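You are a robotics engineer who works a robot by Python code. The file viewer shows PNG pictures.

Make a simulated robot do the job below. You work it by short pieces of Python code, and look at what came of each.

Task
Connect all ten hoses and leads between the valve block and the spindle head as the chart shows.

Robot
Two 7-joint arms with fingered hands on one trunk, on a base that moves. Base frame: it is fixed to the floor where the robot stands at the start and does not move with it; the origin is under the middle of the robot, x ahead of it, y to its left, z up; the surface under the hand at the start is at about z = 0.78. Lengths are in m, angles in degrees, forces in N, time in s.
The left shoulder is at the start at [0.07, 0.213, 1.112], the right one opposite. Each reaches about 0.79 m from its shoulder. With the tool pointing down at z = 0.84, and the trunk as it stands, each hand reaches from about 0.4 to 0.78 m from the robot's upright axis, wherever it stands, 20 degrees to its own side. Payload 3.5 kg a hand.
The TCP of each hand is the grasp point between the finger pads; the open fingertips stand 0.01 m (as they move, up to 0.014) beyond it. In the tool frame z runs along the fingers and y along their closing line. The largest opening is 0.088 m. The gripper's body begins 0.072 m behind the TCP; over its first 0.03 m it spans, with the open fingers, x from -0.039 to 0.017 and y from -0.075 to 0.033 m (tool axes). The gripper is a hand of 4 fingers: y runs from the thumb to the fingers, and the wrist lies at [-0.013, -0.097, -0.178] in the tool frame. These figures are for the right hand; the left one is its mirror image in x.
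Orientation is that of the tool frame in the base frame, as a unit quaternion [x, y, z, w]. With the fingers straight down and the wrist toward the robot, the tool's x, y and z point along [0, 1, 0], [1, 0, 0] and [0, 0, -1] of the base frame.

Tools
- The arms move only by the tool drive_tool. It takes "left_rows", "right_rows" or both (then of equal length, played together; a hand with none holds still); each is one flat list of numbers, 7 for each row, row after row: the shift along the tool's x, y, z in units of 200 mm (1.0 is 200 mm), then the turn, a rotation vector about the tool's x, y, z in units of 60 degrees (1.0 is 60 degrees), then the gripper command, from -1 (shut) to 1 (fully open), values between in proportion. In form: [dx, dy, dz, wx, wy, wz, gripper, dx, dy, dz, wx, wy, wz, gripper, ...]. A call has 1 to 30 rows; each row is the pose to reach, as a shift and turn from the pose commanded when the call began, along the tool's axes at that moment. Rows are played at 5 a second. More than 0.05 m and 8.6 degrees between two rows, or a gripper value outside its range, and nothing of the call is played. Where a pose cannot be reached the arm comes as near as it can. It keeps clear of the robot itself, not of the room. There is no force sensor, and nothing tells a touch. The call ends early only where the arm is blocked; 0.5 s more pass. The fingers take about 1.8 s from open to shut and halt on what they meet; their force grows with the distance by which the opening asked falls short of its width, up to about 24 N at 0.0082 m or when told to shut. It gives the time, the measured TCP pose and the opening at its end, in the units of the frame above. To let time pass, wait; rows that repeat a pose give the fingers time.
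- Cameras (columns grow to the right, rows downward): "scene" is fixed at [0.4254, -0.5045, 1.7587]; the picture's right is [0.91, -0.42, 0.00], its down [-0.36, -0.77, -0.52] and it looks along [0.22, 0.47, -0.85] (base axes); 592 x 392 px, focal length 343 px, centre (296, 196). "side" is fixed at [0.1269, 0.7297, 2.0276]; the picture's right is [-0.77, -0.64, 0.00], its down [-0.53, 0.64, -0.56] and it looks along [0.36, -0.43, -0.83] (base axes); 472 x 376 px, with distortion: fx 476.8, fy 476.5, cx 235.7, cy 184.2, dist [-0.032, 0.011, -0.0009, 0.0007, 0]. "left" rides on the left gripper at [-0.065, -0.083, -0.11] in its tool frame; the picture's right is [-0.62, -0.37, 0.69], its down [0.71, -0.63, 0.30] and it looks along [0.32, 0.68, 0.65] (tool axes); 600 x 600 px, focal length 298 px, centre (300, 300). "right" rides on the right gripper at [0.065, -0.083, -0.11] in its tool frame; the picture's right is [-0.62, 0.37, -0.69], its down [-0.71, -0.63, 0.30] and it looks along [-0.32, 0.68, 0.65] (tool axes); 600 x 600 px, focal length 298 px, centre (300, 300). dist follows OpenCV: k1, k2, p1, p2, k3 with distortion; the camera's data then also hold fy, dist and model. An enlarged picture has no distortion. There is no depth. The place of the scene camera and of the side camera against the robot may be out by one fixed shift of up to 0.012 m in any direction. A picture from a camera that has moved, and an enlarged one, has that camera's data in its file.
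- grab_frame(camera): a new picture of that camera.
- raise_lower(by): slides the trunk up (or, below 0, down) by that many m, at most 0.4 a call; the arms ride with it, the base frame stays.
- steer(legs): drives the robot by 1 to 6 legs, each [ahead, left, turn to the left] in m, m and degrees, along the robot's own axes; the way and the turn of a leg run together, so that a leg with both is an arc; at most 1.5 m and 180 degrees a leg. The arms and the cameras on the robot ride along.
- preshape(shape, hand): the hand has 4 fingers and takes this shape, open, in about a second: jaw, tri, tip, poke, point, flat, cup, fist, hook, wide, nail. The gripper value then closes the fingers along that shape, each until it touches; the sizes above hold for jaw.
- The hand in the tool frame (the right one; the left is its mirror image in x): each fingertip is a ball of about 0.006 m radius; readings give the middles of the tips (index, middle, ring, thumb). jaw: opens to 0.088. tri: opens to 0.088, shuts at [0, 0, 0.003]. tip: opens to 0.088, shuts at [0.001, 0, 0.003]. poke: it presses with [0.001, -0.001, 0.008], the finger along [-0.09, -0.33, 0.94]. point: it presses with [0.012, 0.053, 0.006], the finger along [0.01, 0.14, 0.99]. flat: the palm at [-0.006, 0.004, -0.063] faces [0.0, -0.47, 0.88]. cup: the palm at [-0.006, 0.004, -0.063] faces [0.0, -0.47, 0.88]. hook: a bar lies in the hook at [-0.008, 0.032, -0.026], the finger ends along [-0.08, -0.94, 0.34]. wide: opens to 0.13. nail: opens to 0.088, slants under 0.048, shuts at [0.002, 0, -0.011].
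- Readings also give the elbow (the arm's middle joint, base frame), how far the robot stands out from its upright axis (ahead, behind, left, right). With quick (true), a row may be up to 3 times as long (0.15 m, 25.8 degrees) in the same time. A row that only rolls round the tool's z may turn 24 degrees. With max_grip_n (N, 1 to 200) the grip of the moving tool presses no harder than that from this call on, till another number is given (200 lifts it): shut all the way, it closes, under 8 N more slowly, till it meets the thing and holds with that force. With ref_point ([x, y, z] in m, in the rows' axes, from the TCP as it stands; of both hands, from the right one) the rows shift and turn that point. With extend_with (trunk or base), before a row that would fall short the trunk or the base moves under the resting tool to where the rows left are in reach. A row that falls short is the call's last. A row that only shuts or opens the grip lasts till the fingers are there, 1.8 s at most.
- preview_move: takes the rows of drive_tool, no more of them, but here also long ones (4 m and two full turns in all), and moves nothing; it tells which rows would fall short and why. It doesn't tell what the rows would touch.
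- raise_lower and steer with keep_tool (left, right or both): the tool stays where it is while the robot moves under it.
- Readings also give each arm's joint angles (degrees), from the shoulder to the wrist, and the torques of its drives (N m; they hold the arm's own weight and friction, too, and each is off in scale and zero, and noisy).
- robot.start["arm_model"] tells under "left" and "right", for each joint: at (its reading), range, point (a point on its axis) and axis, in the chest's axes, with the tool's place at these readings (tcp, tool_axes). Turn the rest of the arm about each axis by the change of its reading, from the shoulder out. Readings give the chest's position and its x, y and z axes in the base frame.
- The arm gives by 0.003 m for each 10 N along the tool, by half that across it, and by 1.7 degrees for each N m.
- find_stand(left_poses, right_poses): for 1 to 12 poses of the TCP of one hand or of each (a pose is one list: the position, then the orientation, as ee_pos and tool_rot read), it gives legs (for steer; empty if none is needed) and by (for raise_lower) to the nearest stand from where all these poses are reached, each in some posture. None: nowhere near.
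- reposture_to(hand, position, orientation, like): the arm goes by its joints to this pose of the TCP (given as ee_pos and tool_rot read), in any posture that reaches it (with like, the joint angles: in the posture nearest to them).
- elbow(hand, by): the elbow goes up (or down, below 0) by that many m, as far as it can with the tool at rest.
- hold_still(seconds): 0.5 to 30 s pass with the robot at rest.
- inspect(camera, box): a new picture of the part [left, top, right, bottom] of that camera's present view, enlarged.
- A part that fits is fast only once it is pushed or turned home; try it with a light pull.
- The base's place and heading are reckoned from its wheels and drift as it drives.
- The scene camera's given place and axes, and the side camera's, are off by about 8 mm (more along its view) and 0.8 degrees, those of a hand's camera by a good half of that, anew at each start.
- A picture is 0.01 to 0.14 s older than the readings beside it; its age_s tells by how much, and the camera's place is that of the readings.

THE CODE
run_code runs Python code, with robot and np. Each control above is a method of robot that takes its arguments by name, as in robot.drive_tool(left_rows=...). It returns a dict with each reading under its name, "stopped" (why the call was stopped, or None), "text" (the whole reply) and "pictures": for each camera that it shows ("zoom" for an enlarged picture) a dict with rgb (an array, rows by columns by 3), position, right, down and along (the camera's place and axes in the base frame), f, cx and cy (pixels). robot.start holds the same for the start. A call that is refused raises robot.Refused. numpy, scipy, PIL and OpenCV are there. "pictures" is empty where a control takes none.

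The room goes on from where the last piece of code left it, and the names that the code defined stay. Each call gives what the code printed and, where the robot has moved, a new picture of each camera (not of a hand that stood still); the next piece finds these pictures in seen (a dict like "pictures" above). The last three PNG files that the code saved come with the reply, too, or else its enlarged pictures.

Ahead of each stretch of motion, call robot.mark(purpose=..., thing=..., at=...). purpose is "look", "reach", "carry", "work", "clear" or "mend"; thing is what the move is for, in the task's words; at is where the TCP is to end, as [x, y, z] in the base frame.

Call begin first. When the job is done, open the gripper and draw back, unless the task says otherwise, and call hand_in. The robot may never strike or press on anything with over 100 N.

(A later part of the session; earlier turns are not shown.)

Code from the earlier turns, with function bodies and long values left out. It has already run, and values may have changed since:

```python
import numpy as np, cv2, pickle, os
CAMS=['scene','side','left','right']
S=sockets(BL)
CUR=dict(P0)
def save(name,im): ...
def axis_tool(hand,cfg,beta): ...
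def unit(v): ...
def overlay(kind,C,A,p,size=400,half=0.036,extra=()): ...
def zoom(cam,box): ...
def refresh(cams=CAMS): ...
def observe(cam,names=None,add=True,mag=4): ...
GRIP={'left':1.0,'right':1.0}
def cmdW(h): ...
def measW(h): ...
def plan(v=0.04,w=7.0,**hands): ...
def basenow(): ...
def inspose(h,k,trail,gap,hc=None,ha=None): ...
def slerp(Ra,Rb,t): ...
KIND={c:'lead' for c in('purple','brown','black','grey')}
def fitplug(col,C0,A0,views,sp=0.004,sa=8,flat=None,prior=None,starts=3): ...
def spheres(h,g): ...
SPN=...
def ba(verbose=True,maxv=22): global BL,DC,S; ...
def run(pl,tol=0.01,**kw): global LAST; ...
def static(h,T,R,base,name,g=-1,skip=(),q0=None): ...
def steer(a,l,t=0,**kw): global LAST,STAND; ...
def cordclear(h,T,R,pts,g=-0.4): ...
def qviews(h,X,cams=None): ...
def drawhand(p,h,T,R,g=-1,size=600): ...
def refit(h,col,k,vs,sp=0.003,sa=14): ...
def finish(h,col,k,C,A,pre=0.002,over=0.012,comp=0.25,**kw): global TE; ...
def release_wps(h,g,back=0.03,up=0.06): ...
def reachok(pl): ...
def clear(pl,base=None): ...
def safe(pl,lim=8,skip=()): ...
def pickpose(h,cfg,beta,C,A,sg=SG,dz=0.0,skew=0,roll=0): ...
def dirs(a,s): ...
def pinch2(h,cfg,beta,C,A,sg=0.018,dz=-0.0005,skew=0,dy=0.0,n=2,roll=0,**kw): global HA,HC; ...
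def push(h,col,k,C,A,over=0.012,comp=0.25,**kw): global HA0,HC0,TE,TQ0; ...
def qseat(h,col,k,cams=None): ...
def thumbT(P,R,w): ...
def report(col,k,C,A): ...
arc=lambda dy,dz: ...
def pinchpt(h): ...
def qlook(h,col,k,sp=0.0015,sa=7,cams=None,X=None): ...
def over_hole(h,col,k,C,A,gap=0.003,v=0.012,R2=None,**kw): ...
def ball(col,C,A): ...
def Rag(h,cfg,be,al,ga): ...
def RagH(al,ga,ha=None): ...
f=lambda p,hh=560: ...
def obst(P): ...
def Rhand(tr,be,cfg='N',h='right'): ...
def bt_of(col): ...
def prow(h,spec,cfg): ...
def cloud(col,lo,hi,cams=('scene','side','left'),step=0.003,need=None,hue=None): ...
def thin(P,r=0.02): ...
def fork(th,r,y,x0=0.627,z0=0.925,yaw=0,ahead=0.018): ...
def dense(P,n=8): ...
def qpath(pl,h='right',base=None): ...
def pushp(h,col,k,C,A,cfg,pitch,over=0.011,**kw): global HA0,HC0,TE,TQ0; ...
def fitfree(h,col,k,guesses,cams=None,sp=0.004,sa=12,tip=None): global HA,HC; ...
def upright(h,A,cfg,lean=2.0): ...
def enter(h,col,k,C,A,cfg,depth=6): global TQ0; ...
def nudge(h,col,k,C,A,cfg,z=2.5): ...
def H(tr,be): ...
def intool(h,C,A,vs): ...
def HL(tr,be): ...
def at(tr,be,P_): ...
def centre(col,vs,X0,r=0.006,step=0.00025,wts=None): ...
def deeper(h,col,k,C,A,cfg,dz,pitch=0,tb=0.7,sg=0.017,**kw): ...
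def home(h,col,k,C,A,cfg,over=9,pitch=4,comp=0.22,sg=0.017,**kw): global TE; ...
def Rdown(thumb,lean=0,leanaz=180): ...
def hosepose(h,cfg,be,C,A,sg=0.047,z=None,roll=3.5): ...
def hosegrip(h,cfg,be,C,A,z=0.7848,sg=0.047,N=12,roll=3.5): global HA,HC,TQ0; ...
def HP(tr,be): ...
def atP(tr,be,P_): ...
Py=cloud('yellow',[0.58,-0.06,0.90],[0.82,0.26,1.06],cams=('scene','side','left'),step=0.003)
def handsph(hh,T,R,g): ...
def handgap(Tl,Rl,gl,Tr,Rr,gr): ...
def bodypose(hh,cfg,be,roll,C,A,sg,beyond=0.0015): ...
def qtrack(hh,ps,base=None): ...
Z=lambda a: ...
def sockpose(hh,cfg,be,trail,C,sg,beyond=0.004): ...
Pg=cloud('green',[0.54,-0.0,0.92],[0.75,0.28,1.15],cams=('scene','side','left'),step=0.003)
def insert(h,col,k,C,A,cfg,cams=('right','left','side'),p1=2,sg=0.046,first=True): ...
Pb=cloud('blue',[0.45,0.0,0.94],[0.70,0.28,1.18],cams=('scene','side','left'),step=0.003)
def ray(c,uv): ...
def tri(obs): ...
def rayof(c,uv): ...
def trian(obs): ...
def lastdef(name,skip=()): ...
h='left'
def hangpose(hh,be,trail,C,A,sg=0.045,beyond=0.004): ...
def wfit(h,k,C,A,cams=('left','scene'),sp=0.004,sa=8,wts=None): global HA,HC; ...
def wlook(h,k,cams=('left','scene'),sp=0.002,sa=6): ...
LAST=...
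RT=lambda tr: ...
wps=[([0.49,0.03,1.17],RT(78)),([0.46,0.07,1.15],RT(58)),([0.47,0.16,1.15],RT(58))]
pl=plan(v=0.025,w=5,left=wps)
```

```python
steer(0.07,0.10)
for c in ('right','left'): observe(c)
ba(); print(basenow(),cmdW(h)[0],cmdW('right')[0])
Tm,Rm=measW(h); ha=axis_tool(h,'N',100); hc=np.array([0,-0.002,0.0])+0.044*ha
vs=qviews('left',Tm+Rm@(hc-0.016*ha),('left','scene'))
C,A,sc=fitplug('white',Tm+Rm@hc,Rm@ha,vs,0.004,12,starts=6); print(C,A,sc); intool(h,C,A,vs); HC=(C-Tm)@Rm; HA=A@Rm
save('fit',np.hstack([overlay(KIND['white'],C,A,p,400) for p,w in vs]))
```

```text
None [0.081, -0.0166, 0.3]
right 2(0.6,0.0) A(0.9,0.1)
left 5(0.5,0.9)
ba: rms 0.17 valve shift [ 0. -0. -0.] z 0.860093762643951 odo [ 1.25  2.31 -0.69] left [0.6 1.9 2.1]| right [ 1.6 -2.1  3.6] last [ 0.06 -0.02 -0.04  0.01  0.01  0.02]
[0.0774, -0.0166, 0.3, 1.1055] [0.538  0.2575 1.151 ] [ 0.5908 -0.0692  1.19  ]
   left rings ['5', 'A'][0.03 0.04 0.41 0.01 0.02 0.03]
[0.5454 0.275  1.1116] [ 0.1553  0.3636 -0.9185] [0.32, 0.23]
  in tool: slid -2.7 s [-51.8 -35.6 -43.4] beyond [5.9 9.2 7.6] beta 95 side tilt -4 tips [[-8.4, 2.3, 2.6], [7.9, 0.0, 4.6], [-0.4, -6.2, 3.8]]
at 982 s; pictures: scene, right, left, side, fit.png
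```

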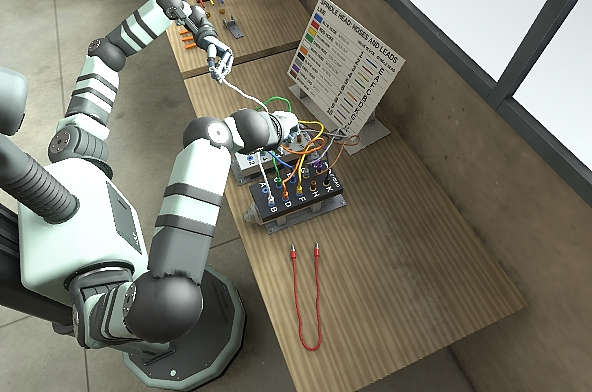

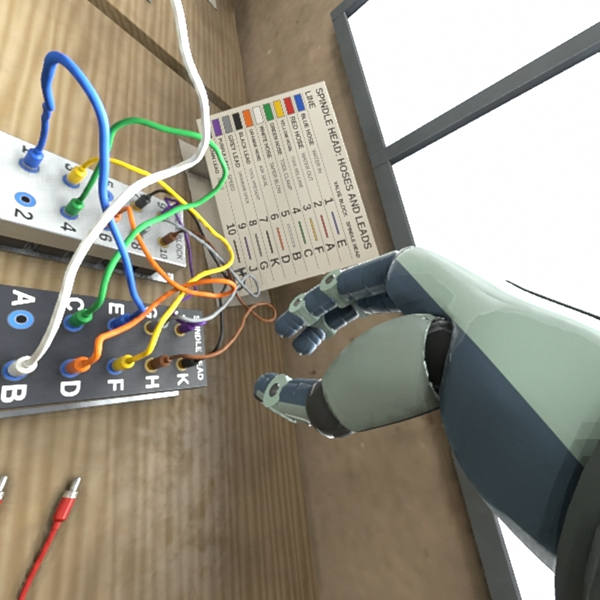

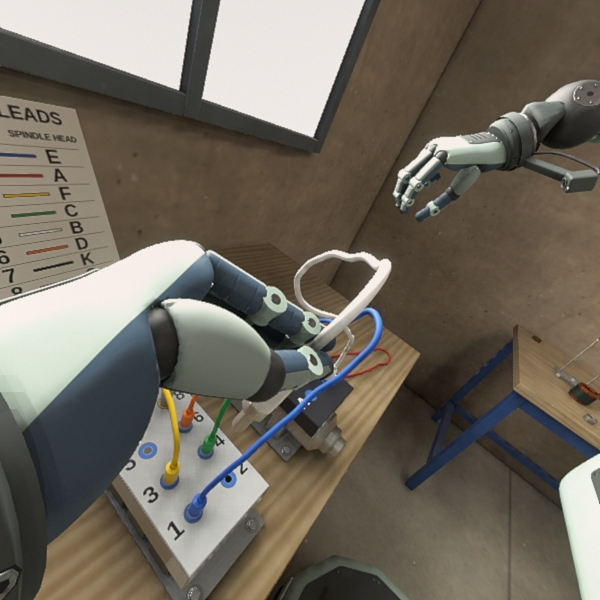

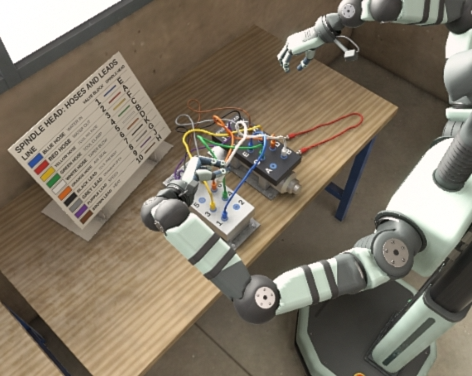

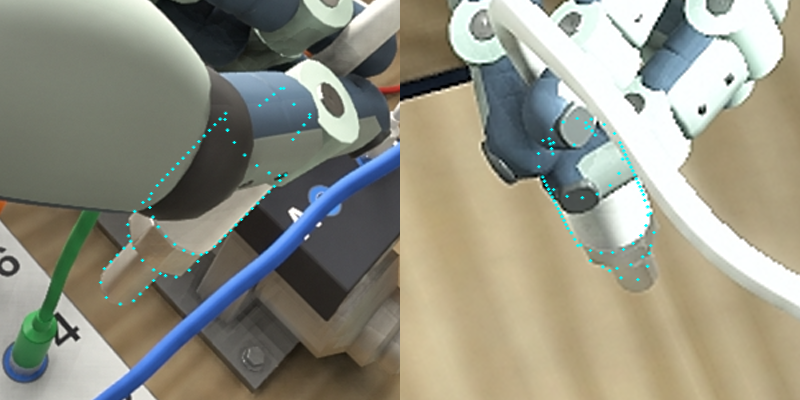

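```python
import inspect as _I
refresh()
from PIL import Image
def cat(ims,hh=600):
    import cv2
    return np.hstack([cv2.resize(i,(int(i.shape[1]*hh/i.shape[0]),hh)) for i in ims])
save('a',cat([CUR['scene']['rgb'],CUR['side']['rgb']],700)); save('b',cat([CUR['left']['rgb'],CUR['right']['rgb']],800))
```

```text
at 982 s; pictures: a.png, b.png
```

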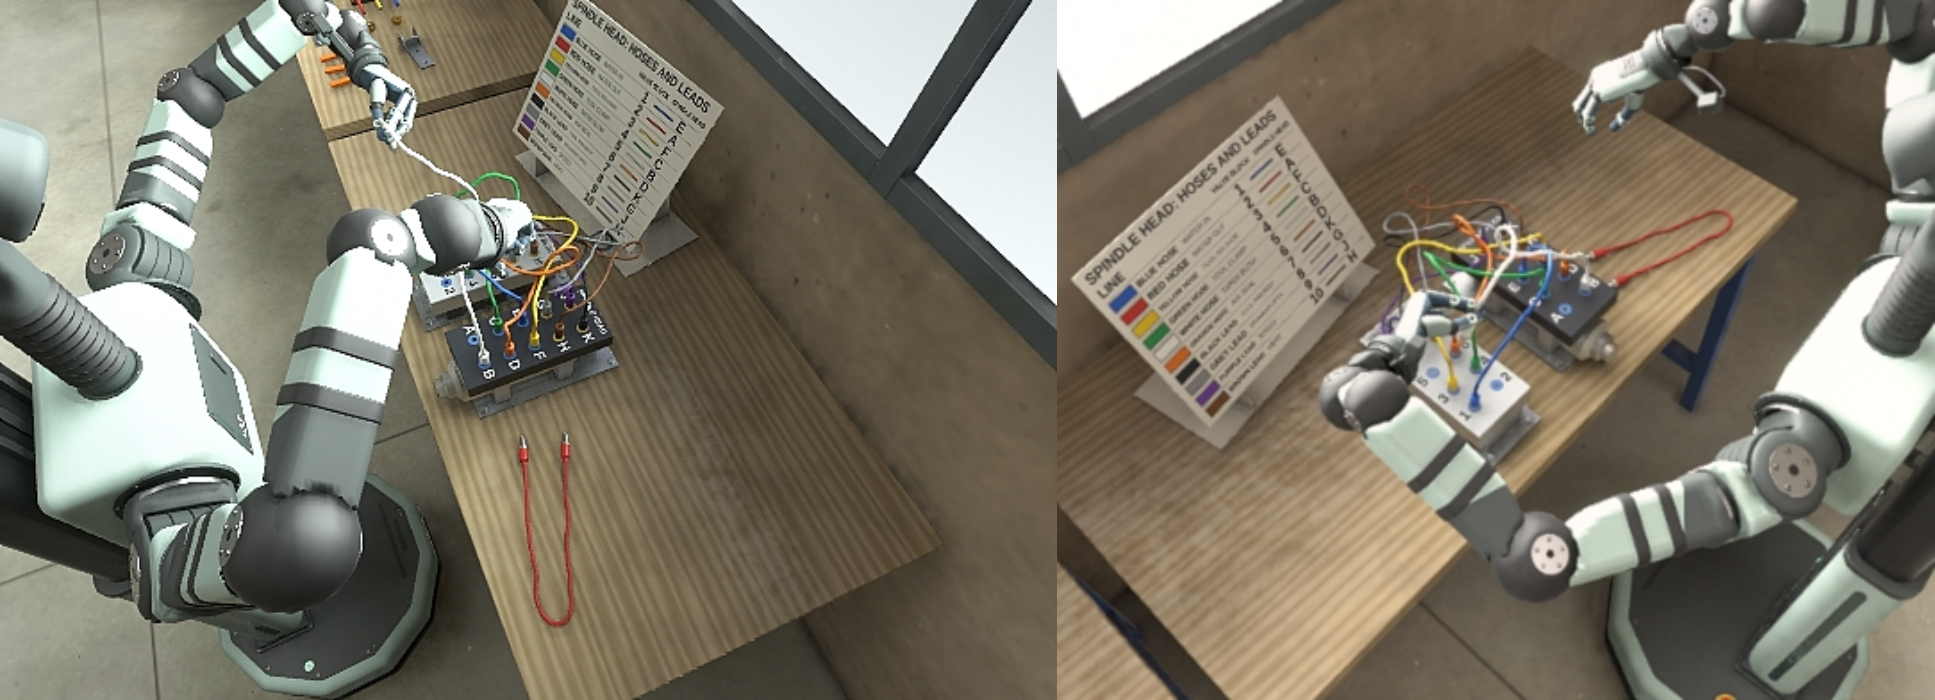

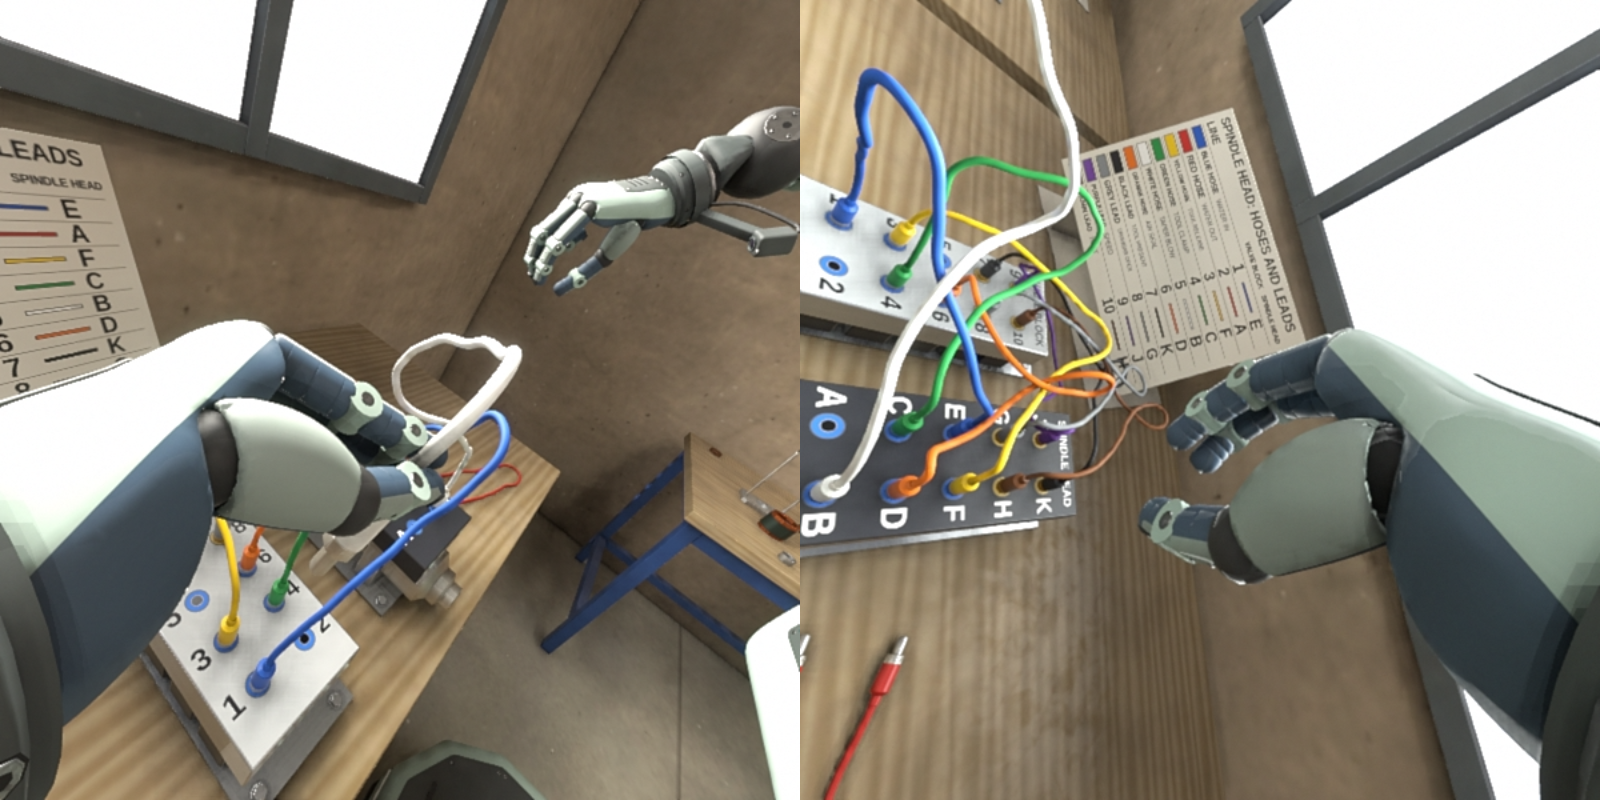

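```python
print(h,HC*1000,HA,basenow(),{k:np.round(v,4) for k,v in S.items()})
for tr in (60,75,85,95,105,115):
    for gap in (0.02,0.0):
        T,R=inspose(h,'5',tr,gap); static(h,T,R,basenow(),'tr%d gap%.0f'%(tr,gap*1000),q0=np.array(LAST['left_joint angles']),skip=('p5',))
    print('   TCP',np.round(T,3),'wrist',np.round(T+R@np.array([0.013,-0.097,-0.178]),3),'cam',np.round(T+R@np.array([-0.065,-0.083,-0.11]),3))
print(np.round(Py[::4],3))
print(np.round(Pg[::4],3))
```

```text
[ 0.64  -0.027  0.93 ]
 [ 0.64  -0.021  0.915]
 [ 0.643 -0.039  0.915]
 [ 0.643 -0.033  0.918]
 [ 0.643 -0.027  0.921]
 [ 0.643 -0.024  0.927]
 [ 0.643 -0.021  0.927]
 [ 0.643 -0.018  0.918]
 [ 0.646 -0.033  0.93 ]
 [ 0.646 -0.03   0.933]
 [ 0.646 -0.027  0.921]
 [ 0.646 -0.024  0.921]
 [ 0.646 -0.021  0.912]
 [ 0.646  0.222  0.945]
 [ 0.649 -0.033  0.909]
 [ 0.649 -0.03   0.915]
 [ 0.649 -0.024  0.903]
 [ 0.649 -0.018  0.963]
 [ 0.649  0.219  0.945]
 [ 0.652 -0.003  0.969]
 [ 0.652  0.219  0.948]
 [ 0.688  0.042  0.966]
 [ 0.694  0.051  0.963]
 [ 0.718  0.069  0.951]
 [ 0.721  0.192  0.951]
 [ 0.742  0.084  0.951]
 [ 0.748  0.087  0.951]
 [ 0.751  0.168  0.948]
 [ 0.763  0.096  0.957]
 [ 0.766  0.099  0.957]
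 [ 0.772  0.096  0.954]
 [ 0.775  0.096  0.954]
 [ 0.778  0.099  0.951]
 [ 0.781  0.102  0.951]
 [ 0.781  0.159  0.945]
 [ 0.787  0.114  0.957]
 [ 0.787  0.141  0.957]
 [ 0.787  0.147  0.954]
 [ 0.79   0.12   0.951]
 [ 0.79   0.129  0.954]
 [ 0.79   0.138  0.951]
 [ 0.79   0.141  0.954]
 [ 0.79   0.147  0.945]
 [ 0.793  0.123  0.951]
 [ 0.793  0.129  0.951]
 [ 0.793  0.132  0.954]
 [ 0.793  0.138  0.948]
 [ 0.793  0.141  0.951]
 [ 0.796  0.126  0.948]
 [ 0.796  0.129  0.954]
 [ 0.796  0.135  0.948]
 [ 0.796  0.138  0.951]
 [ 0.796  0.144  0.939]
 [ 0.799  0.138  0.942]
 [ 0.802  0.138  0.933]]
[[0.591 0.201 1.001]
 [0.591 0.201 1.013]
 [0.591 0.204 1.004]
 [0.591 0.204 1.016]
 [0.591 0.207 1.004]
 [0.591 0.207 1.016]
 [0.594 0.024 0.92 ]
 [0.594 0.027 0.926]
 [0.594 0.198 0.992]
 [0.594 0.198 1.004]
 [0.594 0.198 1.016]
 [0.594 0.201 0.995]
 [0.594 0.201 1.007]
 [0.594 0.201 1.019]
 [0.594 0.204 0.992]
 [0.594 0.204 1.004]
 [0.594 0.204 1.016]
 [0.594 0.204 1.028]
 [0.594 0.207 0.992]
 [0.597 0.018 0.92 ]
 [0.597 0.021 0.926]
 [0.597 0.024 0.929]
 [0.597 0.027 0.929]
 [0.597 0.033 0.92 ]
 [0.597 0.039 0.965]
 [0.597 0.045 0.974]
 [0.597 0.195 0.977]
 [0.597 0.195 0.989]
 [0.597 0.195 1.001]
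 [0.597 0.198 0.974]
 [0.597 0.198 0.986]
 [0.597 0.198 0.998]
 [0.597 0.198 1.025]
 [0.597 0.201 0.983]
 [0.597 0.201 0.995]
 [0.597 0.201 1.007]
 [0.597 0.201 1.031]
 [0.597 0.204 0.977]
 [0.597 0.204 1.028]
 [0.597 0.207 1.028]
 [0.6   0.015 0.923]
 [0.6   0.021 0.92 ]
 [0.6   0.021 0.932]
 [0.6   0.021 0.944]
 [0.6   0.024 0.929]
 [0.6   0.024 0.941]
 [0.6   0.024 0.953]
 [0.6   0.027 0.926]
 [0.6   0.027 0.938]
 [0.6   0.027 0.95 ]
 [0.6   0.03  0.92 ]
 [0.6   0.03  0.932]
 [0.6   0.03  0.944]
 [0.6   0.03  0.956]
 [0.6   0.033 0.92 ]
 [0.6   0.033 0.938]
 [0.6   0.033 0.95 ]
 [0.6   0.033 0.962]
 [0.6   0.036 0.962]
 [0.6   0.039 0.965]
 [0.6   0.042 0.971]
 [0.6   0.045 0.977]
 [0.6   0.051 0.974]
 [0.6   0.054 0.98 ]
 [0.6   0.189 0.986]
 [0.6   0.192 0.965]
 [0.6   0.192 0.977]
 [0.6   0.192 0.989]
 [0.6   0.195 0.959]
 [0.6   0.195 0.971]
 [0.6   0.195 0.983]
 [0.6   0.195 0.995]
 [0.6   0.198 0.968]
 [0.6   0.198 0.98 ]
 [0.6   0.198 0.992]
 [0.6   0.201 0.962]
 [0.6   0.201 0.974]
 [0.6   0.201 1.034]
 [0.6   0.204 1.034]
 [0.6   0.207 1.034]
 [0.603 0.018 0.92 ]
 [0.603 0.018 0.932]
 [0.603 0.021 0.92 ]
 [0.603 0.021 0.932]
 [0.603 0.021 0.944]
 [0.603 0.024 0.92 ]
 [0.603 0.024 0.932]
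 [0.603 0.024 0.944]
 [0.603 0.024 0.956]
 [0.603 0.027 0.923]
 [0.603 0.027 0.935]
 [0.603 0.027 0.947]
 [0.603 0.027 0.959]
 [0.603 0.03  0.923]
 [0.603 0.03  0.935]
 [0.603 0.03  0.947]
 [0.603 0.03  0.959]
 [0.603 0.033 0.92 ]
 [0.603 0.033 0.968]
 [0.603 0.036 0.926]
 [0.603 0.039 0.968]
 [0.603 0.042 0.974]
 [0.603 0.048 0.971]
 [0.603 0.051 0.977]
 [0.603 0.054 0.98 ]
 [0.603 0.06  0.98 ]
 [0.603 0.063 0.983]
 [0.603 0.069 0.98 ]
 [0.603 0.189 0.938]
 [0.603 0.189 0.956]
 [0.603 0.189 0.968]
 [0.603 0.189 0.98 ]
 [0.603 0.192 0.947]
 [0.603 0.192 0.959]
 [0.603 0.192 0.971]
 [0.603 0.192 0.986]
 [0.603 0.195 0.95 ]
 [0.603 0.195 0.962]
 [0.603 0.195 0.974]
 [0.603 0.195 0.986]
 [0.603 0.198 0.959]
 [0.603 0.198 0.971]
 [0.603 0.201 1.04 ]
 [0.603 0.204 1.04 ]
 [0.606 0.012 0.932]
 [0.606 0.015 0.929]
 [0.606 0.015 0.941]
 [0.606 0.018 0.923]
 [0.606 0.018 0.935]
 [0.606 0.021 0.92 ]
 [0.606 0.021 0.932]
 [0.606 0.024 0.92 ]
 [0.606 0.024 0.932]
 [0.606 0.024 0.956]
 [0.606 0.027 0.923]
 [0.606 0.03  0.923]
 [0.606 0.033 0.968]
 [0.606 0.042 0.971]
 [0.606 0.048 0.977]
 [0.606 0.054 0.977]
 [0.606 0.06  0.977]
 [0.606 0.063 0.983]
 [0.606 0.069 0.98 ]
 [0.606 0.072 0.986]
 [0.606 0.186 0.923]
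 [0.606 0.186 0.935]
 [0.606 0.186 0.947]
 [0.606 0.186 0.959]
 [0.606 0.189 0.923]
 [0.606 0.189 0.935]
 [0.606 0.189 0.947]
 [0.606 0.189 0.959]
 [0.606 0.192 0.923]
 [0.606 0.192 0.935]
 [0.606 0.192 0.947]
 [0.606 0.192 0.959]
 [0.606 0.192 0.971]
 [0.606 0.195 0.956]
 [0.606 0.195 0.968]
 [0.606 0.201 1.037]
 [0.606 0.204 1.037]
 [0.606 0.207 1.043]
 [0.609 0.018 0.929]
 [0.609 0.024 0.923]
 [0.609 0.057 0.98 ]
 [0.609 0.066 0.983]
 [0.609 0.069 0.986]
 [0.609 0.075 0.986]
 [0.609 0.081 0.986]
 [0.609 0.183 0.923]
 [0.609 0.183 0.935]
 [0.609 0.186 0.92 ]
 [0.609 0.186 0.932]
 [0.609 0.186 0.944]
 [0.609 0.189 0.926]
 [0.609 0.189 0.938]
 [0.609 0.192 0.941]
 [0.609 0.198 1.043]
 [0.609 0.201 1.046]
 [0.609 0.204 1.043]
 [0.612 0.075 0.986]
 [0.612 0.078 0.992]
 [0.612 0.084 0.989]
 [0.612 0.087 0.992]
 [0.612 0.18  0.923]
 [0.612 0.198 1.043]
 [0.612 0.201 1.043]
 [0.612 0.204 1.046]
 [0.615 0.081 0.986]
 [0.615 0.084 0.992]
 [0.615 0.09  0.992]
 [0.615 0.093 0.998]
 [0.615 0.198 1.049]
 [0.615 0.201 1.049]
 [0.618 0.087 0.992]
 [0.618 0.09  0.998]
 [0.618 0.096 0.995]
 [0.618 0.099 1.001]
 [0.618 0.198 1.049]
 [0.618 0.201 1.052]
 [0.621 0.096 0.998]
 [0.621 0.099 1.004]
 [0.621 0.195 1.049]
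 [0.621 0.198 1.055]
 [0.624 0.099 1.004]
 [0.624 0.105 1.004]
 [0.624 0.198 1.052]
 [0.627 0.102 1.004]
 [0.627 0.108 1.004]
 [0.627 0.195 1.058]
 [0.627 0.201 1.055]
 [0.63  0.108 1.001]
 [0.63  0.111 1.004]
 [0.63  0.195 1.058]
 [0.63  0.198 1.061]
 [0.633 0.111 1.004]
 [0.633 0.114 1.007]
 [0.633 0.192 1.058]
 [0.633 0.195 1.064]
 [0.636 0.111 1.001]
 [0.636 0.114 1.004]
 [0.636 0.15  0.92 ]
 [0.636 0.153 0.926]
 [0.636 0.153 0.938]
 [0.636 0.156 0.929]
 [0.636 0.195 1.064]
 [0.639 0.111 1.001]
 [0.639 0.114 1.007]
 [0.639 0.15  0.92 ]
 [0.639 0.15  0.932]
 [0.639 0.153 0.929]
 [0.639 0.195 1.067]
 [0.642 0.114 1.007]
 [0.642 0.12  1.004]
 [0.642 0.192 1.067]
 [0.642 0.198 1.067]
 [0.645 0.117 1.007]
 [0.645 0.123 1.004]
 [0.645 0.192 1.064]
 [0.645 0.195 1.067]
 [0.645 0.198 1.07 ]
 [0.648 0.12  1.01 ]
 [0.648 0.126 1.007]
 [0.648 0.192 1.067]
 [0.648 0.195 1.07 ]
 [0.651 0.12  1.007]
 [0.651 0.123 1.01 ]
 [0.651 0.126 1.01 ]
 [0.651 0.129 1.01 ]
 [0.651 0.192 1.07 ]
 [0.651 0.195 1.076]
 [0.654 0.123 1.007]
 [0.654 0.126 1.007]
 [0.654 0.129 1.004]
 [0.654 0.132 1.007]
 [0.654 0.189 1.073]
 [0.654 0.195 1.07 ]
 [0.657 0.126 1.007]
 [0.657 0.129 1.004]
 [0.657 0.129 1.016]
 [0.657 0.132 1.013]
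 [0.657 0.135 1.013]
 [0.657 0.189 1.073]
 [0.657 0.195 1.073]
 [0.66  0.129 1.01 ]
 [0.66  0.132 1.01 ]
 [0.66  0.135 1.013]
 [0.66  0.138 1.013]
 [0.66  0.192 1.073]
 [0.66  0.198 1.076]
 [0.663 0.132 1.013]
 [0.663 0.135 1.016]
 [0.663 0.138 1.019]
 [0.663 0.189 1.073]
 [0.666 0.135 1.013]
 [0.666 0.138 1.016]
 [0.666 0.141 1.016]
 [0.666 0.195 1.076]
 [0.669 0.138 1.019]
 [0.669 0.144 1.019]
 [0.672 0.138 1.013]
 [0.672 0.141 1.019]
 [0.672 0.189 1.073]
 [0.675 0.141 1.016]
 [0.675 0.147 1.019]
 [0.678 0.141 1.016]
 [0.678 0.144 1.022]
 [0.678 0.18  1.073]
 [0.681 0.144 1.022]
 [0.681 0.15  1.022]
 [0.681 0.183 1.073]
 [0.684 0.147 1.019]
 [0.684 0.15  1.022]
 [0.684 0.18  1.07 ]
 [0.687 0.147 1.022]
 [0.687 0.15  1.028]
 [0.687 0.156 1.025]
 [0.687 0.186 1.067]
 [0.69  0.15  1.028]
 [0.69  0.156 1.025]
 [0.69  0.159 1.031]
 [0.69  0.183 1.067]
 [0.693 0.153 1.031]
 [0.693 0.159 1.028]
 [0.693 0.162 1.031]
 [0.693 0.18  1.064]
 [0.696 0.156 1.028]
 [0.696 0.159 1.034]
 [0.696 0.162 1.04 ]
 [0.696 0.168 1.046]
 [0.696 0.18  1.061]
 [0.699 0.159 1.031]
 [0.699 0.162 1.034]
 [0.699 0.165 1.037]
 [0.699 0.171 1.043]
 [0.699 0.174 1.049]
 [0.699 0.177 1.058]
 [0.702 0.171 1.049]]
at 982 s; pictures: none, as the robot has not moved
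```

```python
print(h,HC*1000,HA,basenow()); print({k:np.round(v,4).tolist() for k,v in S.items()})
for tr in (60,75,85,95,105,115):
    for gap in (0.02,0.0):
        T,R=inspose(h,'5',tr,gap); static(h,T,R,basenow(),'tr%d gap%.0f'%(tr,gap*1000),q0=np.array(LAST['left_joint angles']),skip=('p5',))
    print('   TCP',np.round(T,3),'wrist',np.round(T+R@np.array([0.013,-0.097,-0.178]),3),'cam',np.round(T+R@np.array([-0.065,-0.083,-0.11]),3))
print(SPN)
```

```text
left [42.7288 -3.175  -5.5255] [ 0.994  -0.0705 -0.0841] [0.0774, -0.0166, 0.3, 1.1055]
{'1': [0.5672, 0.2354, 0.8601], '2': [0.5649, 0.1854, 0.8601], '3': [0.6112, 0.2334, 0.8601], '4': [0.6089, 0.1834, 0.8601], '5': [0.6552, 0.2313, 0.8601], '6': [0.6529, 0.1814, 0.8601], '7': [0.6992, 0.2293, 0.8601], '8': [0.6969, 0.1793, 0.8601], '9': [0.7431, 0.2273, 0.8601], '10': [0.7408, 0.1773, 0.8601], 'A': [0.5576, 0.0255, 0.8961], 'B': [0.5553, -0.0244, 0.8961], 'C': [0.6015, 0.0235, 0.8961], 'D': [0.5992, -0.0265, 0.8961], 'E': [0.6455, 0.0215, 0.8961], 'F': [0.6432, -0.0285, 0.8961], 'G': [0.6895, 0.0194, 0.8961], 'H': [0.6872, -0.0305, 0.8961], 'J': [0.7335, 0.0174, 0.8961], 'K': [0.7312, -0.0325, 0.8961]}
tr60 gap20             [  67   24   99    2    0 -107  -20] e 0.010 m 0 {'p7': (5, 'rpip')}
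tr60 gap0              [  65   26   99    7    0 -104  -22] e 0.015 m 5 {'valve': (12, 'rdip'), 'p7': (1, 'rpip')}
   TCP [0.654 0.23  0.903] wrist [0.659 0.43  0.869] cam [0.636 0.373 0.953]
tr75 gap20             [ 55  48 115  50  11 -71 -31] e 0.000 m 32 {'p7': (15, 'rpip')}
tr75 gap0              [ 54  45 114  45  11 -73 -33] e 0.000 m 33 {'valve': (12, 'rdip'), 'p7': (11, 'rpip')}
   TCP [0.655 0.229 0.903] wrist [0.608 0.424 0.869] cam [0.6   0.363 0.953]
tr85 gap20             [ 48  55 114  66  -9 -54 -19] e 0.000 m 33 {'p7': (21, 'rpip')}
tr85 gap0              [ 46  52 115  62  -9 -57 -21] e 0.000 m 32 {'valve': (12, 'rdip'), 'p7': (18, 'rpip'), 'p3': (19, 'tip')}
   TCP [0.655 0.229 0.903] wrist [0.575 0.413 0.869] cam [0.578 0.351 0.953]
tr95 gap20             [ 45  60 110  77 -20 -39 -16] e 0.000 m 37 {}
tr95 gap0              [ 43  58 111  74 -21 -41 -17] e 0.000 m 36 {'valve': (12, 'rdip'), 'p3': (15, 'tip')}
   TCP [0.656 0.229 0.903] wrist [0.545 0.396 0.869] cam [0.558 0.336 0.953]
tr105 gap20            [ 42  63 108  87 -27 -23 -17] e 0.000 m 39 {'p3': (18, 'tmcp')}
tr105 gap0             [ 40  61 108  83 -28 -25 -18] e 0.000 m 39 {'valve': (12, 'rdip'), 'p3': (11, 'tmcp')}
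   TCP [0.656 0.23  0.903] wrist [0.518 0.374 0.869] cam [0.542 0.318 0.953]
tr115 gap20            [ 41  65 105  95 -33  -9 -21] e 0.000 m 42 {'valve': (21, 'flange'), 'p3': (12, 'tmcp')}
tr115 gap0             [ 39  63 105  91 -35 -11 -21] e 0.000 m 42 {'valve': (12, 'rdip'), 'p3': (3, 'tmcp')}
   TCP [0.656 0.23  0.903] wrist [0.495 0.348 0.869] cam [0.529 0.297 0.953]
['itip', 'idip', 'ipip', 'imcp', 'mpip', 'mdip', 'rpip', 'rdip', 'ttip', 'tip', 'tmcp', 'tbase', 'edge', 'palm', 'heel', 'flange', 'wrist', 'cam', 'bracket', 'fore1', 'fore2', 'elbow']
at 982 s; pictures: none, as the robot has not moved
```

```python
T5,R5=inspose(h,'5',88,0.031)
T0,R0=cmdW(h)
wp=[(np.array([0.615,0.29,1.10]),slerp(R0,R5,0.5)),(np.array([0.652,0.275,1.0]),R5),(T5+[0,0.012,0.008],R5,None,0.02)]
pl=plan(v=0.035,w=6,left=wp); print(safe(pl,skip=('p5',)))
for i in range(0,len(pl['left']),2):
    T,R,g=pl['left'][i]; Cc=T+R@HC; Aa=R@HA; pts=np.array([Cc+s*Aa for s in np.arange(-0.06,0.023,0.005)])
    dmin=lambda P:round(float(np.linalg.norm(pts[:,None]-P[None],axis=2).min())*1000)
    print(i,np.round(T,3),np.round(ball('white',Cc,Aa),3),'b',dmin(Pb),'g',dmin(Pg),'y',dmin(Py),cordclear(h,T,R,np.vstack([Pb,Pg]),g))
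```

```text
left 11 rows; margin (25, 5) err 0.0000 end q [ 49.  60. 110.  72. -17. -49. -12.] {}
True
0 [0.548 0.263 1.148] [0.557 0.284 1.097] b 130 g 104 y 173 {}
2 [0.597 0.287 1.119] [0.602 0.302 1.066] b 149 g 98 y 139 {}
4 [0.633 0.287 1.065] [0.635 0.296 1.01 ] b 153 g 88 y 90 {}
6 [0.652 0.274 0.997] [0.652 0.276 0.942] b 154 g 87 y 51 {}
8 [0.655 0.255 0.957] [0.655 0.257 0.901] b 154 g 78 y 33 {}
10 [0.655 0.241 0.942] [0.655 0.243 0.887] b 153 g 69 y 21 {}
at 982 s; pictures: scene, side
```

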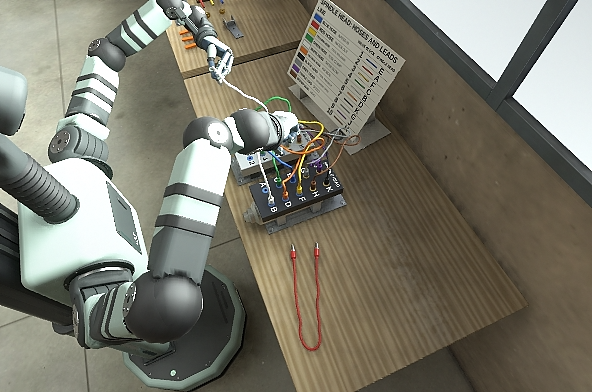

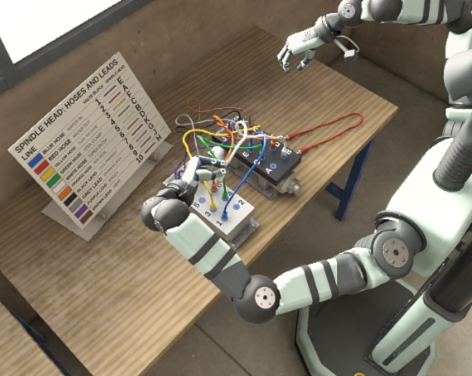

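```python
pl=plan(v=0.025,w=5,left=wp)
if safe(pl,skip=('p5',)):
    robot.mark(purpose='carry',thing='white hose plug to socket 5',at=[float(x) for x in pl['left'][-1][0]])
    run(pl)
refresh(); save('a',cat([CUR['scene']['rgb'],CUR['side']['rgb']],700)); save('b',cat([CUR['left']['rgb'],CUR['right']['rgb']],800))
C,A=wlook(h,'5',cams=('left','right','scene'),sp=0.003,sa=10)
```

```text
left 13 rows; margin (25, 0) err 0.0000 end q [ 50.  60. 108.  71. -19. -49. -11.] {}
left t=985.1 at [0.6554 0.2408 0.9406] off [ 0.2 -0.7 -1.7] 0.3 deg open 0.0 q [ 40.  59. 128.  74.   1. -49. -25.] cz 1.1043
   left rings ['5'][-0.6  -0.23 -0.    0.03 -0.07  0.04]
   right rings ['5'][ 0.12  0.18  0.14 -0.09  0.08 -0.03]
[0.2, 0.32, 0.08]
  ball [4.1 9.5] bottom 23.6 lean 7.1
  in tool [40.8 -0.2 -4.2] [ 0.998  0.047 -0.031]
at 985 s; pictures: scene, left, side, a.png, b.png, fit.png
```

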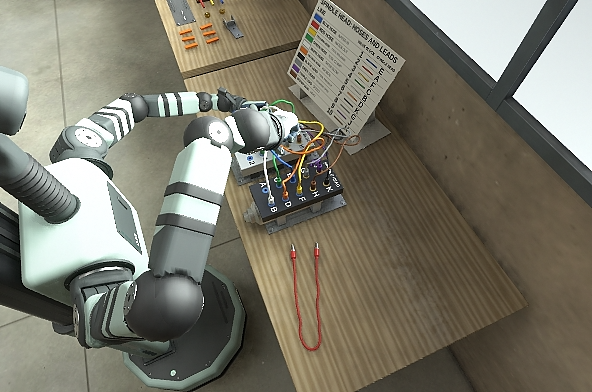

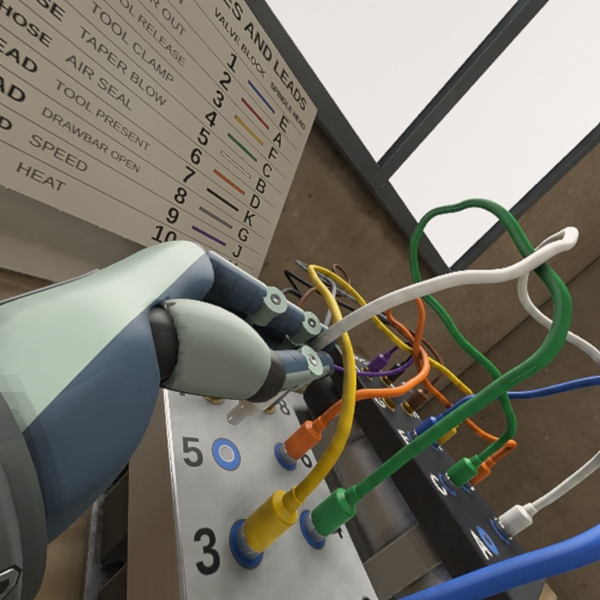

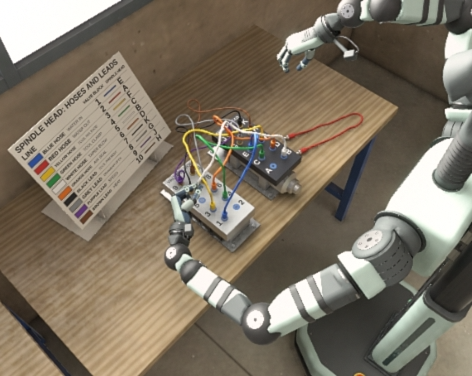

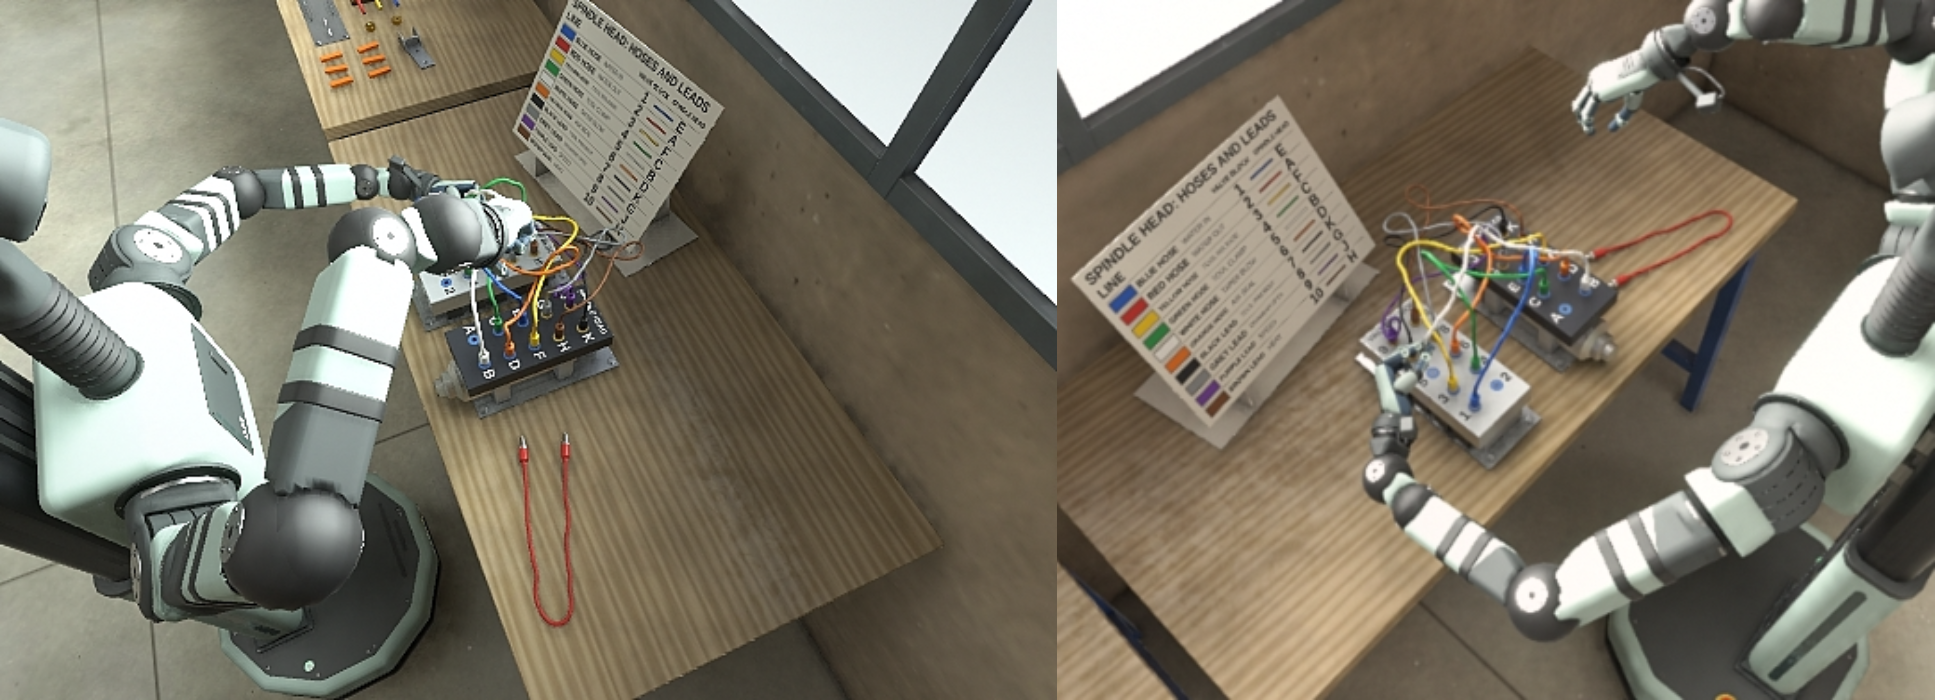

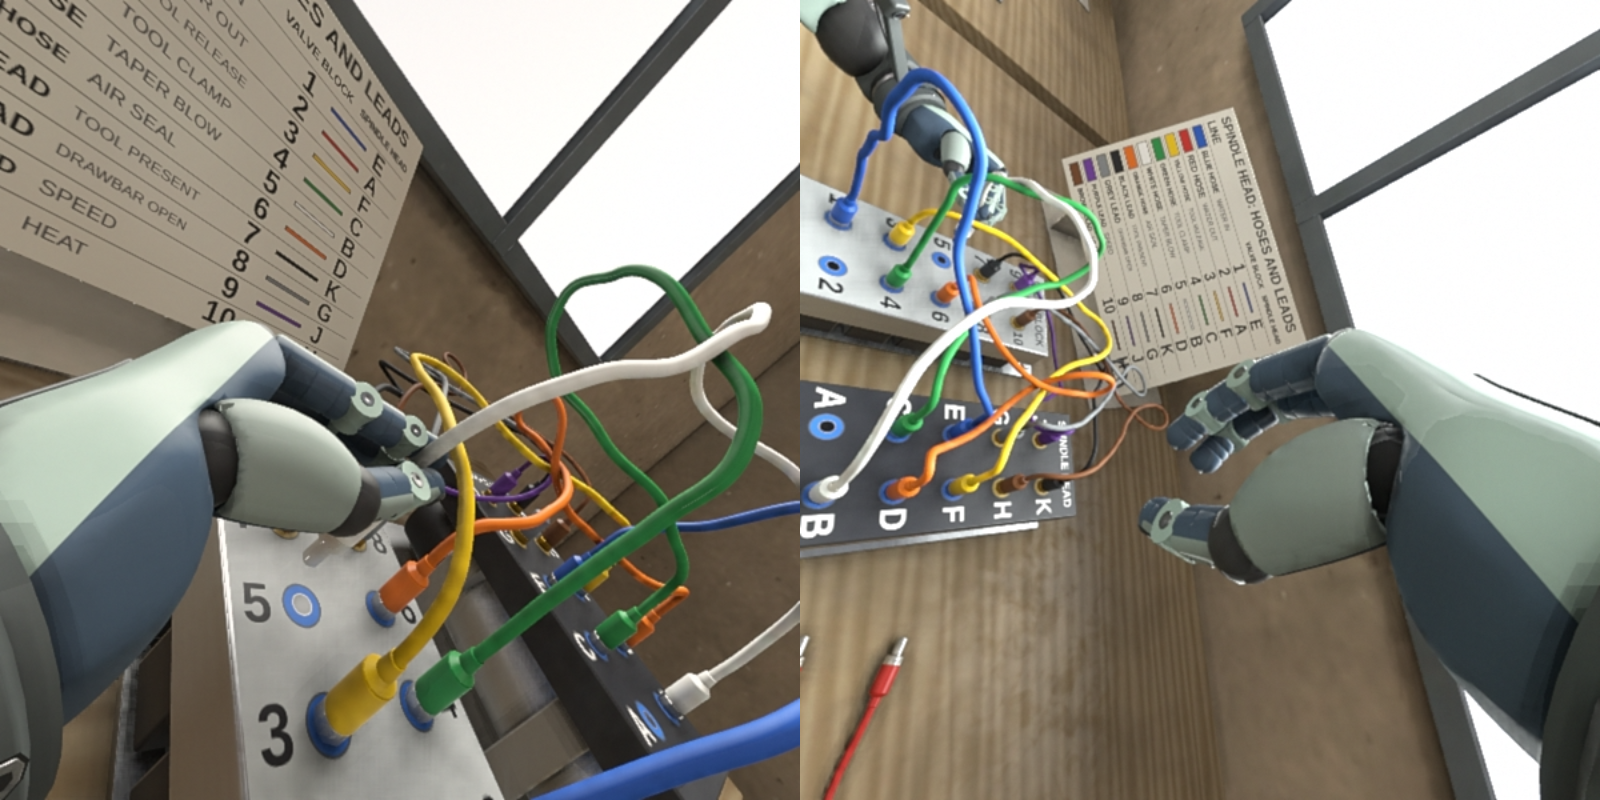

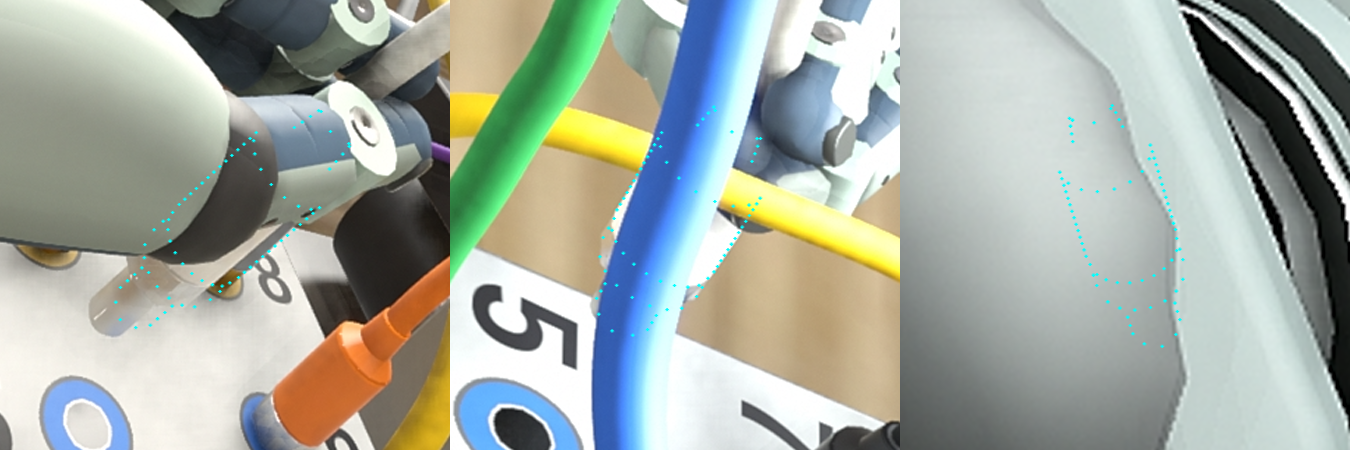

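```python
HC=np.array([42.7288,-3.175,-5.5255])/1000; HA=unit(np.array([0.994,-0.0705,-0.0841]))
```

```text
at 985 s; pictures: none, as the robot has not moved
```

```python
Pb=cloud('blue',(0.48,0.0,0.92),(0.68,0.27,1.13),cams=('side','left','right'))
Pg=cloud('green',(0.56,0.0,0.92),(0.76,0.25,1.12),cams=('side','left','right'))
Py2=cloud('yellow',(0.59,0.14,0.89),(0.76,0.26,1.02),cams=('side','left','right'))
print(len(Pb),len(Pg),len(Py2)); print(np.round(thin(Pb,0.03),3).tolist()); print(np.round(thin(Pg,0.03),3).tolist()); print(np.round(thin(Py2,0.02),3).tolist())
def segd(P,a,b):
    d=b-a; t=np.clip((P-a)@d/(d@d),0,1); return np.linalg.norm(P-a-t[:,None]*d,axis=1).min()
Tr,Rr=cmdW('right'); camr=np.array([0.065,-0.083,-0.11])
for T in ([0.591,-0.069,1.19],[0.56,-0.075,1.15],[0.55,-0.075,1.14],[0.53,-0.075,1.12],[0.52,-0.09,1.10],[0.50,-0.09,1.08],[0.50,-0.08,1.05],[0.47,-0.06,1.05],[0.6,-0.1,1.1]):
    T=np.array(T); c=T+Rr@camr; s=spheres('right',GRIP['right']); P=T+s[:,:3]@Rr.T
    sc=min(segd(P[i:i+1],CUR['scene']['position'],S['5'])-s[i,3] for i in range(len(s)))
    print(T,np.round(c,3),[ [round(segd(P_,c,S['5']+[0,0,z])*1000) for z in(0,0.015,0.03,0.045)] for P_ in(Pb,Pg,Py2)],'scene',round(sc*1000))
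```

```text
415 698 126
[[0.556, 0.222, 0.963], [0.561, 0.228, 0.939], [0.586, 0.134, 0.932], [0.598, 0.075, 1.025], [0.601, 0.089, 1.016], [0.61, 0.048, 1.006], [0.614, 0.07, 0.997], [0.619, 0.049, 0.993], [0.644, 0.026, 0.948], [0.647, 0.025, 0.923]]
[[0.602, 0.026, 0.929], [0.601, 0.033, 0.962], [0.604, 0.057, 0.978], [0.603, 0.192, 0.998], [0.606, 0.19, 0.957], [0.607, 0.187, 0.929], [0.611, 0.076, 0.983], [0.62, 0.19, 1.041], [0.658, 0.184, 1.058], [0.658, 0.125, 0.999], [0.681, 0.18, 1.063], [0.682, 0.138, 1.005], [0.707, 0.154, 1.017], [0.709, 0.173, 1.05], [0.719, 0.168, 1.037]]
[[0.611, 0.235, 0.895], [0.614, 0.233, 0.92], [0.626, 0.229, 0.937], [0.64, 0.223, 0.945], [0.655, 0.218, 0.95], [0.686, 0.207, 0.956], [0.734, 0.182, 0.954], [0.751, 0.172, 0.952]]
[ 0.591 -0.069  1.19 ] [ 0.469 -0.082  1.28 ] [[13, 13, 17, 21], [16, 17, 19, 18], [33, 34, 26, 19]] scene -27
[ 0.56  -0.075  1.15 ] [ 0.438 -0.088  1.24 ] [[29, 25, 22, 21], [12, 12, 14, 15], [32, 32, 29, 20]] scene -4
[ 0.55  -0.075  1.14 ] [ 0.428 -0.088  1.23 ] [[29, 30, 27, 25], [10, 10, 12, 14], [31, 32, 29, 20]] scene 9
[ 0.53  -0.075  1.12 ] [ 0.408 -0.088  1.21 ] [[24, 32, 37, 33], [8, 8, 9, 11], [30, 31, 30, 21]] scene 31
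[ 0.52 -0.09  1.1 ] [ 0.398 -0.103  1.19 ] [[17, 25, 34, 38], [10, 8, 8, 10], [31, 30, 32, 23]] scene 57
[ 0.5  -0.09  1.08] [ 0.378 -0.103  1.17 ] [[13, 21, 30, 39], [11, 5, 6, 7], [30, 29, 31, 24]] scene 81
[ 0.5  -0.08  1.05] [ 0.378 -0.093  1.14 ] [[12, 17, 25, 34], [14, 5, 4, 6], [30, 29, 31, 25]] scene 93
[ 0.47 -0.06  1.05] [ 0.348 -0.073  1.14 ] [[21, 24, 30, 38], [12, 2, 1, 1], [27, 26, 29, 23]] scene 105
[ 0.6 -0.1  1.1] [ 0.478 -0.113  1.19 ] [[25, 20, 16, 11], [20, 20, 20, 21], [36, 35, 34, 24]] scene 21
at 985 s; pictures: 3093_zoom.png, 3094_zoom.png, 3095_zoom.png
```

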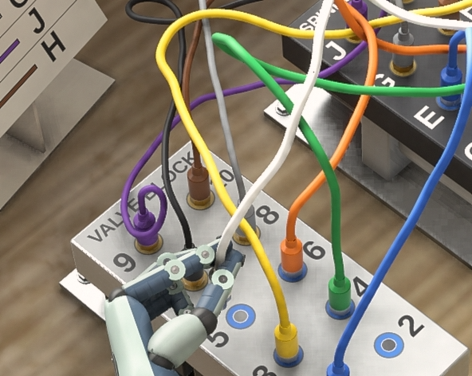

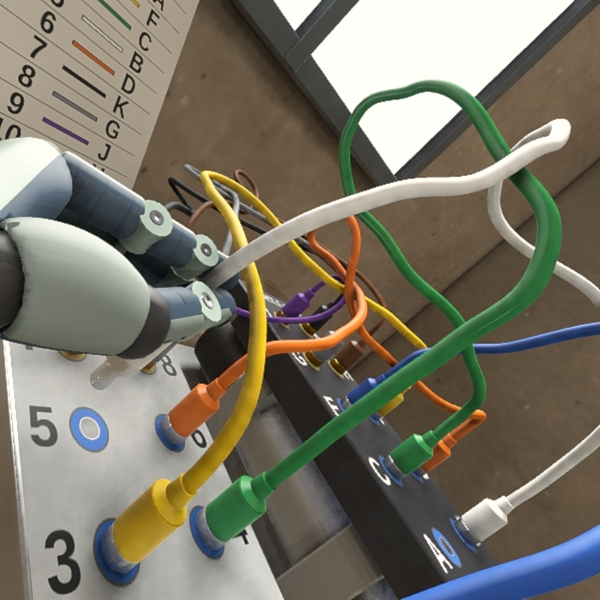

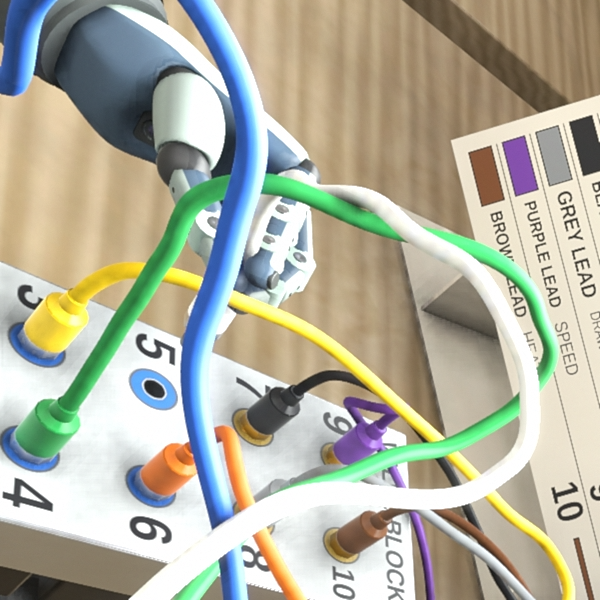

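```python
pl=plan(v=0.03,w=6,right=[(np.array([0.555,-0.085,1.125]),None)])
if safe(pl):
    robot.mark(purpose='look',thing='white hose plug over socket 5',at=[0.555,-0.085,1.125]); run(pl)
refresh()
C,A=wlook(h,'5',cams=('left','right','scene'),sp=0.003,sa=8)
```

```text
right 4 rows; margin (24, 0) err 0.0000 end q [143.  37.  72. 111.  53. -15. -51.] {}
right t=986.3 at [ 0.553  -0.0856  1.1255] off [-2.  -0.7  0.5] 0.1 deg open 0.0188 q [145.  38.  70. 112.  52. -15. -50.] cz 1.1043
   left rings ['5'][-0.47  0.08 -0.14 -0.02 -0.06  0.03]
   right rings ['5'][ 0.08  0.02  0.05 -0.02  0.04  0.01]
[0.2, 0.32, 0.27]
  ball [ 5.6 12.4] bottom 21.8 lean 5.6
  in tool [41.2  0.7 -8.1] [ 0.997  0.032 -0.073]
at 987 s; pictures: scene, right, side, fit.png
```

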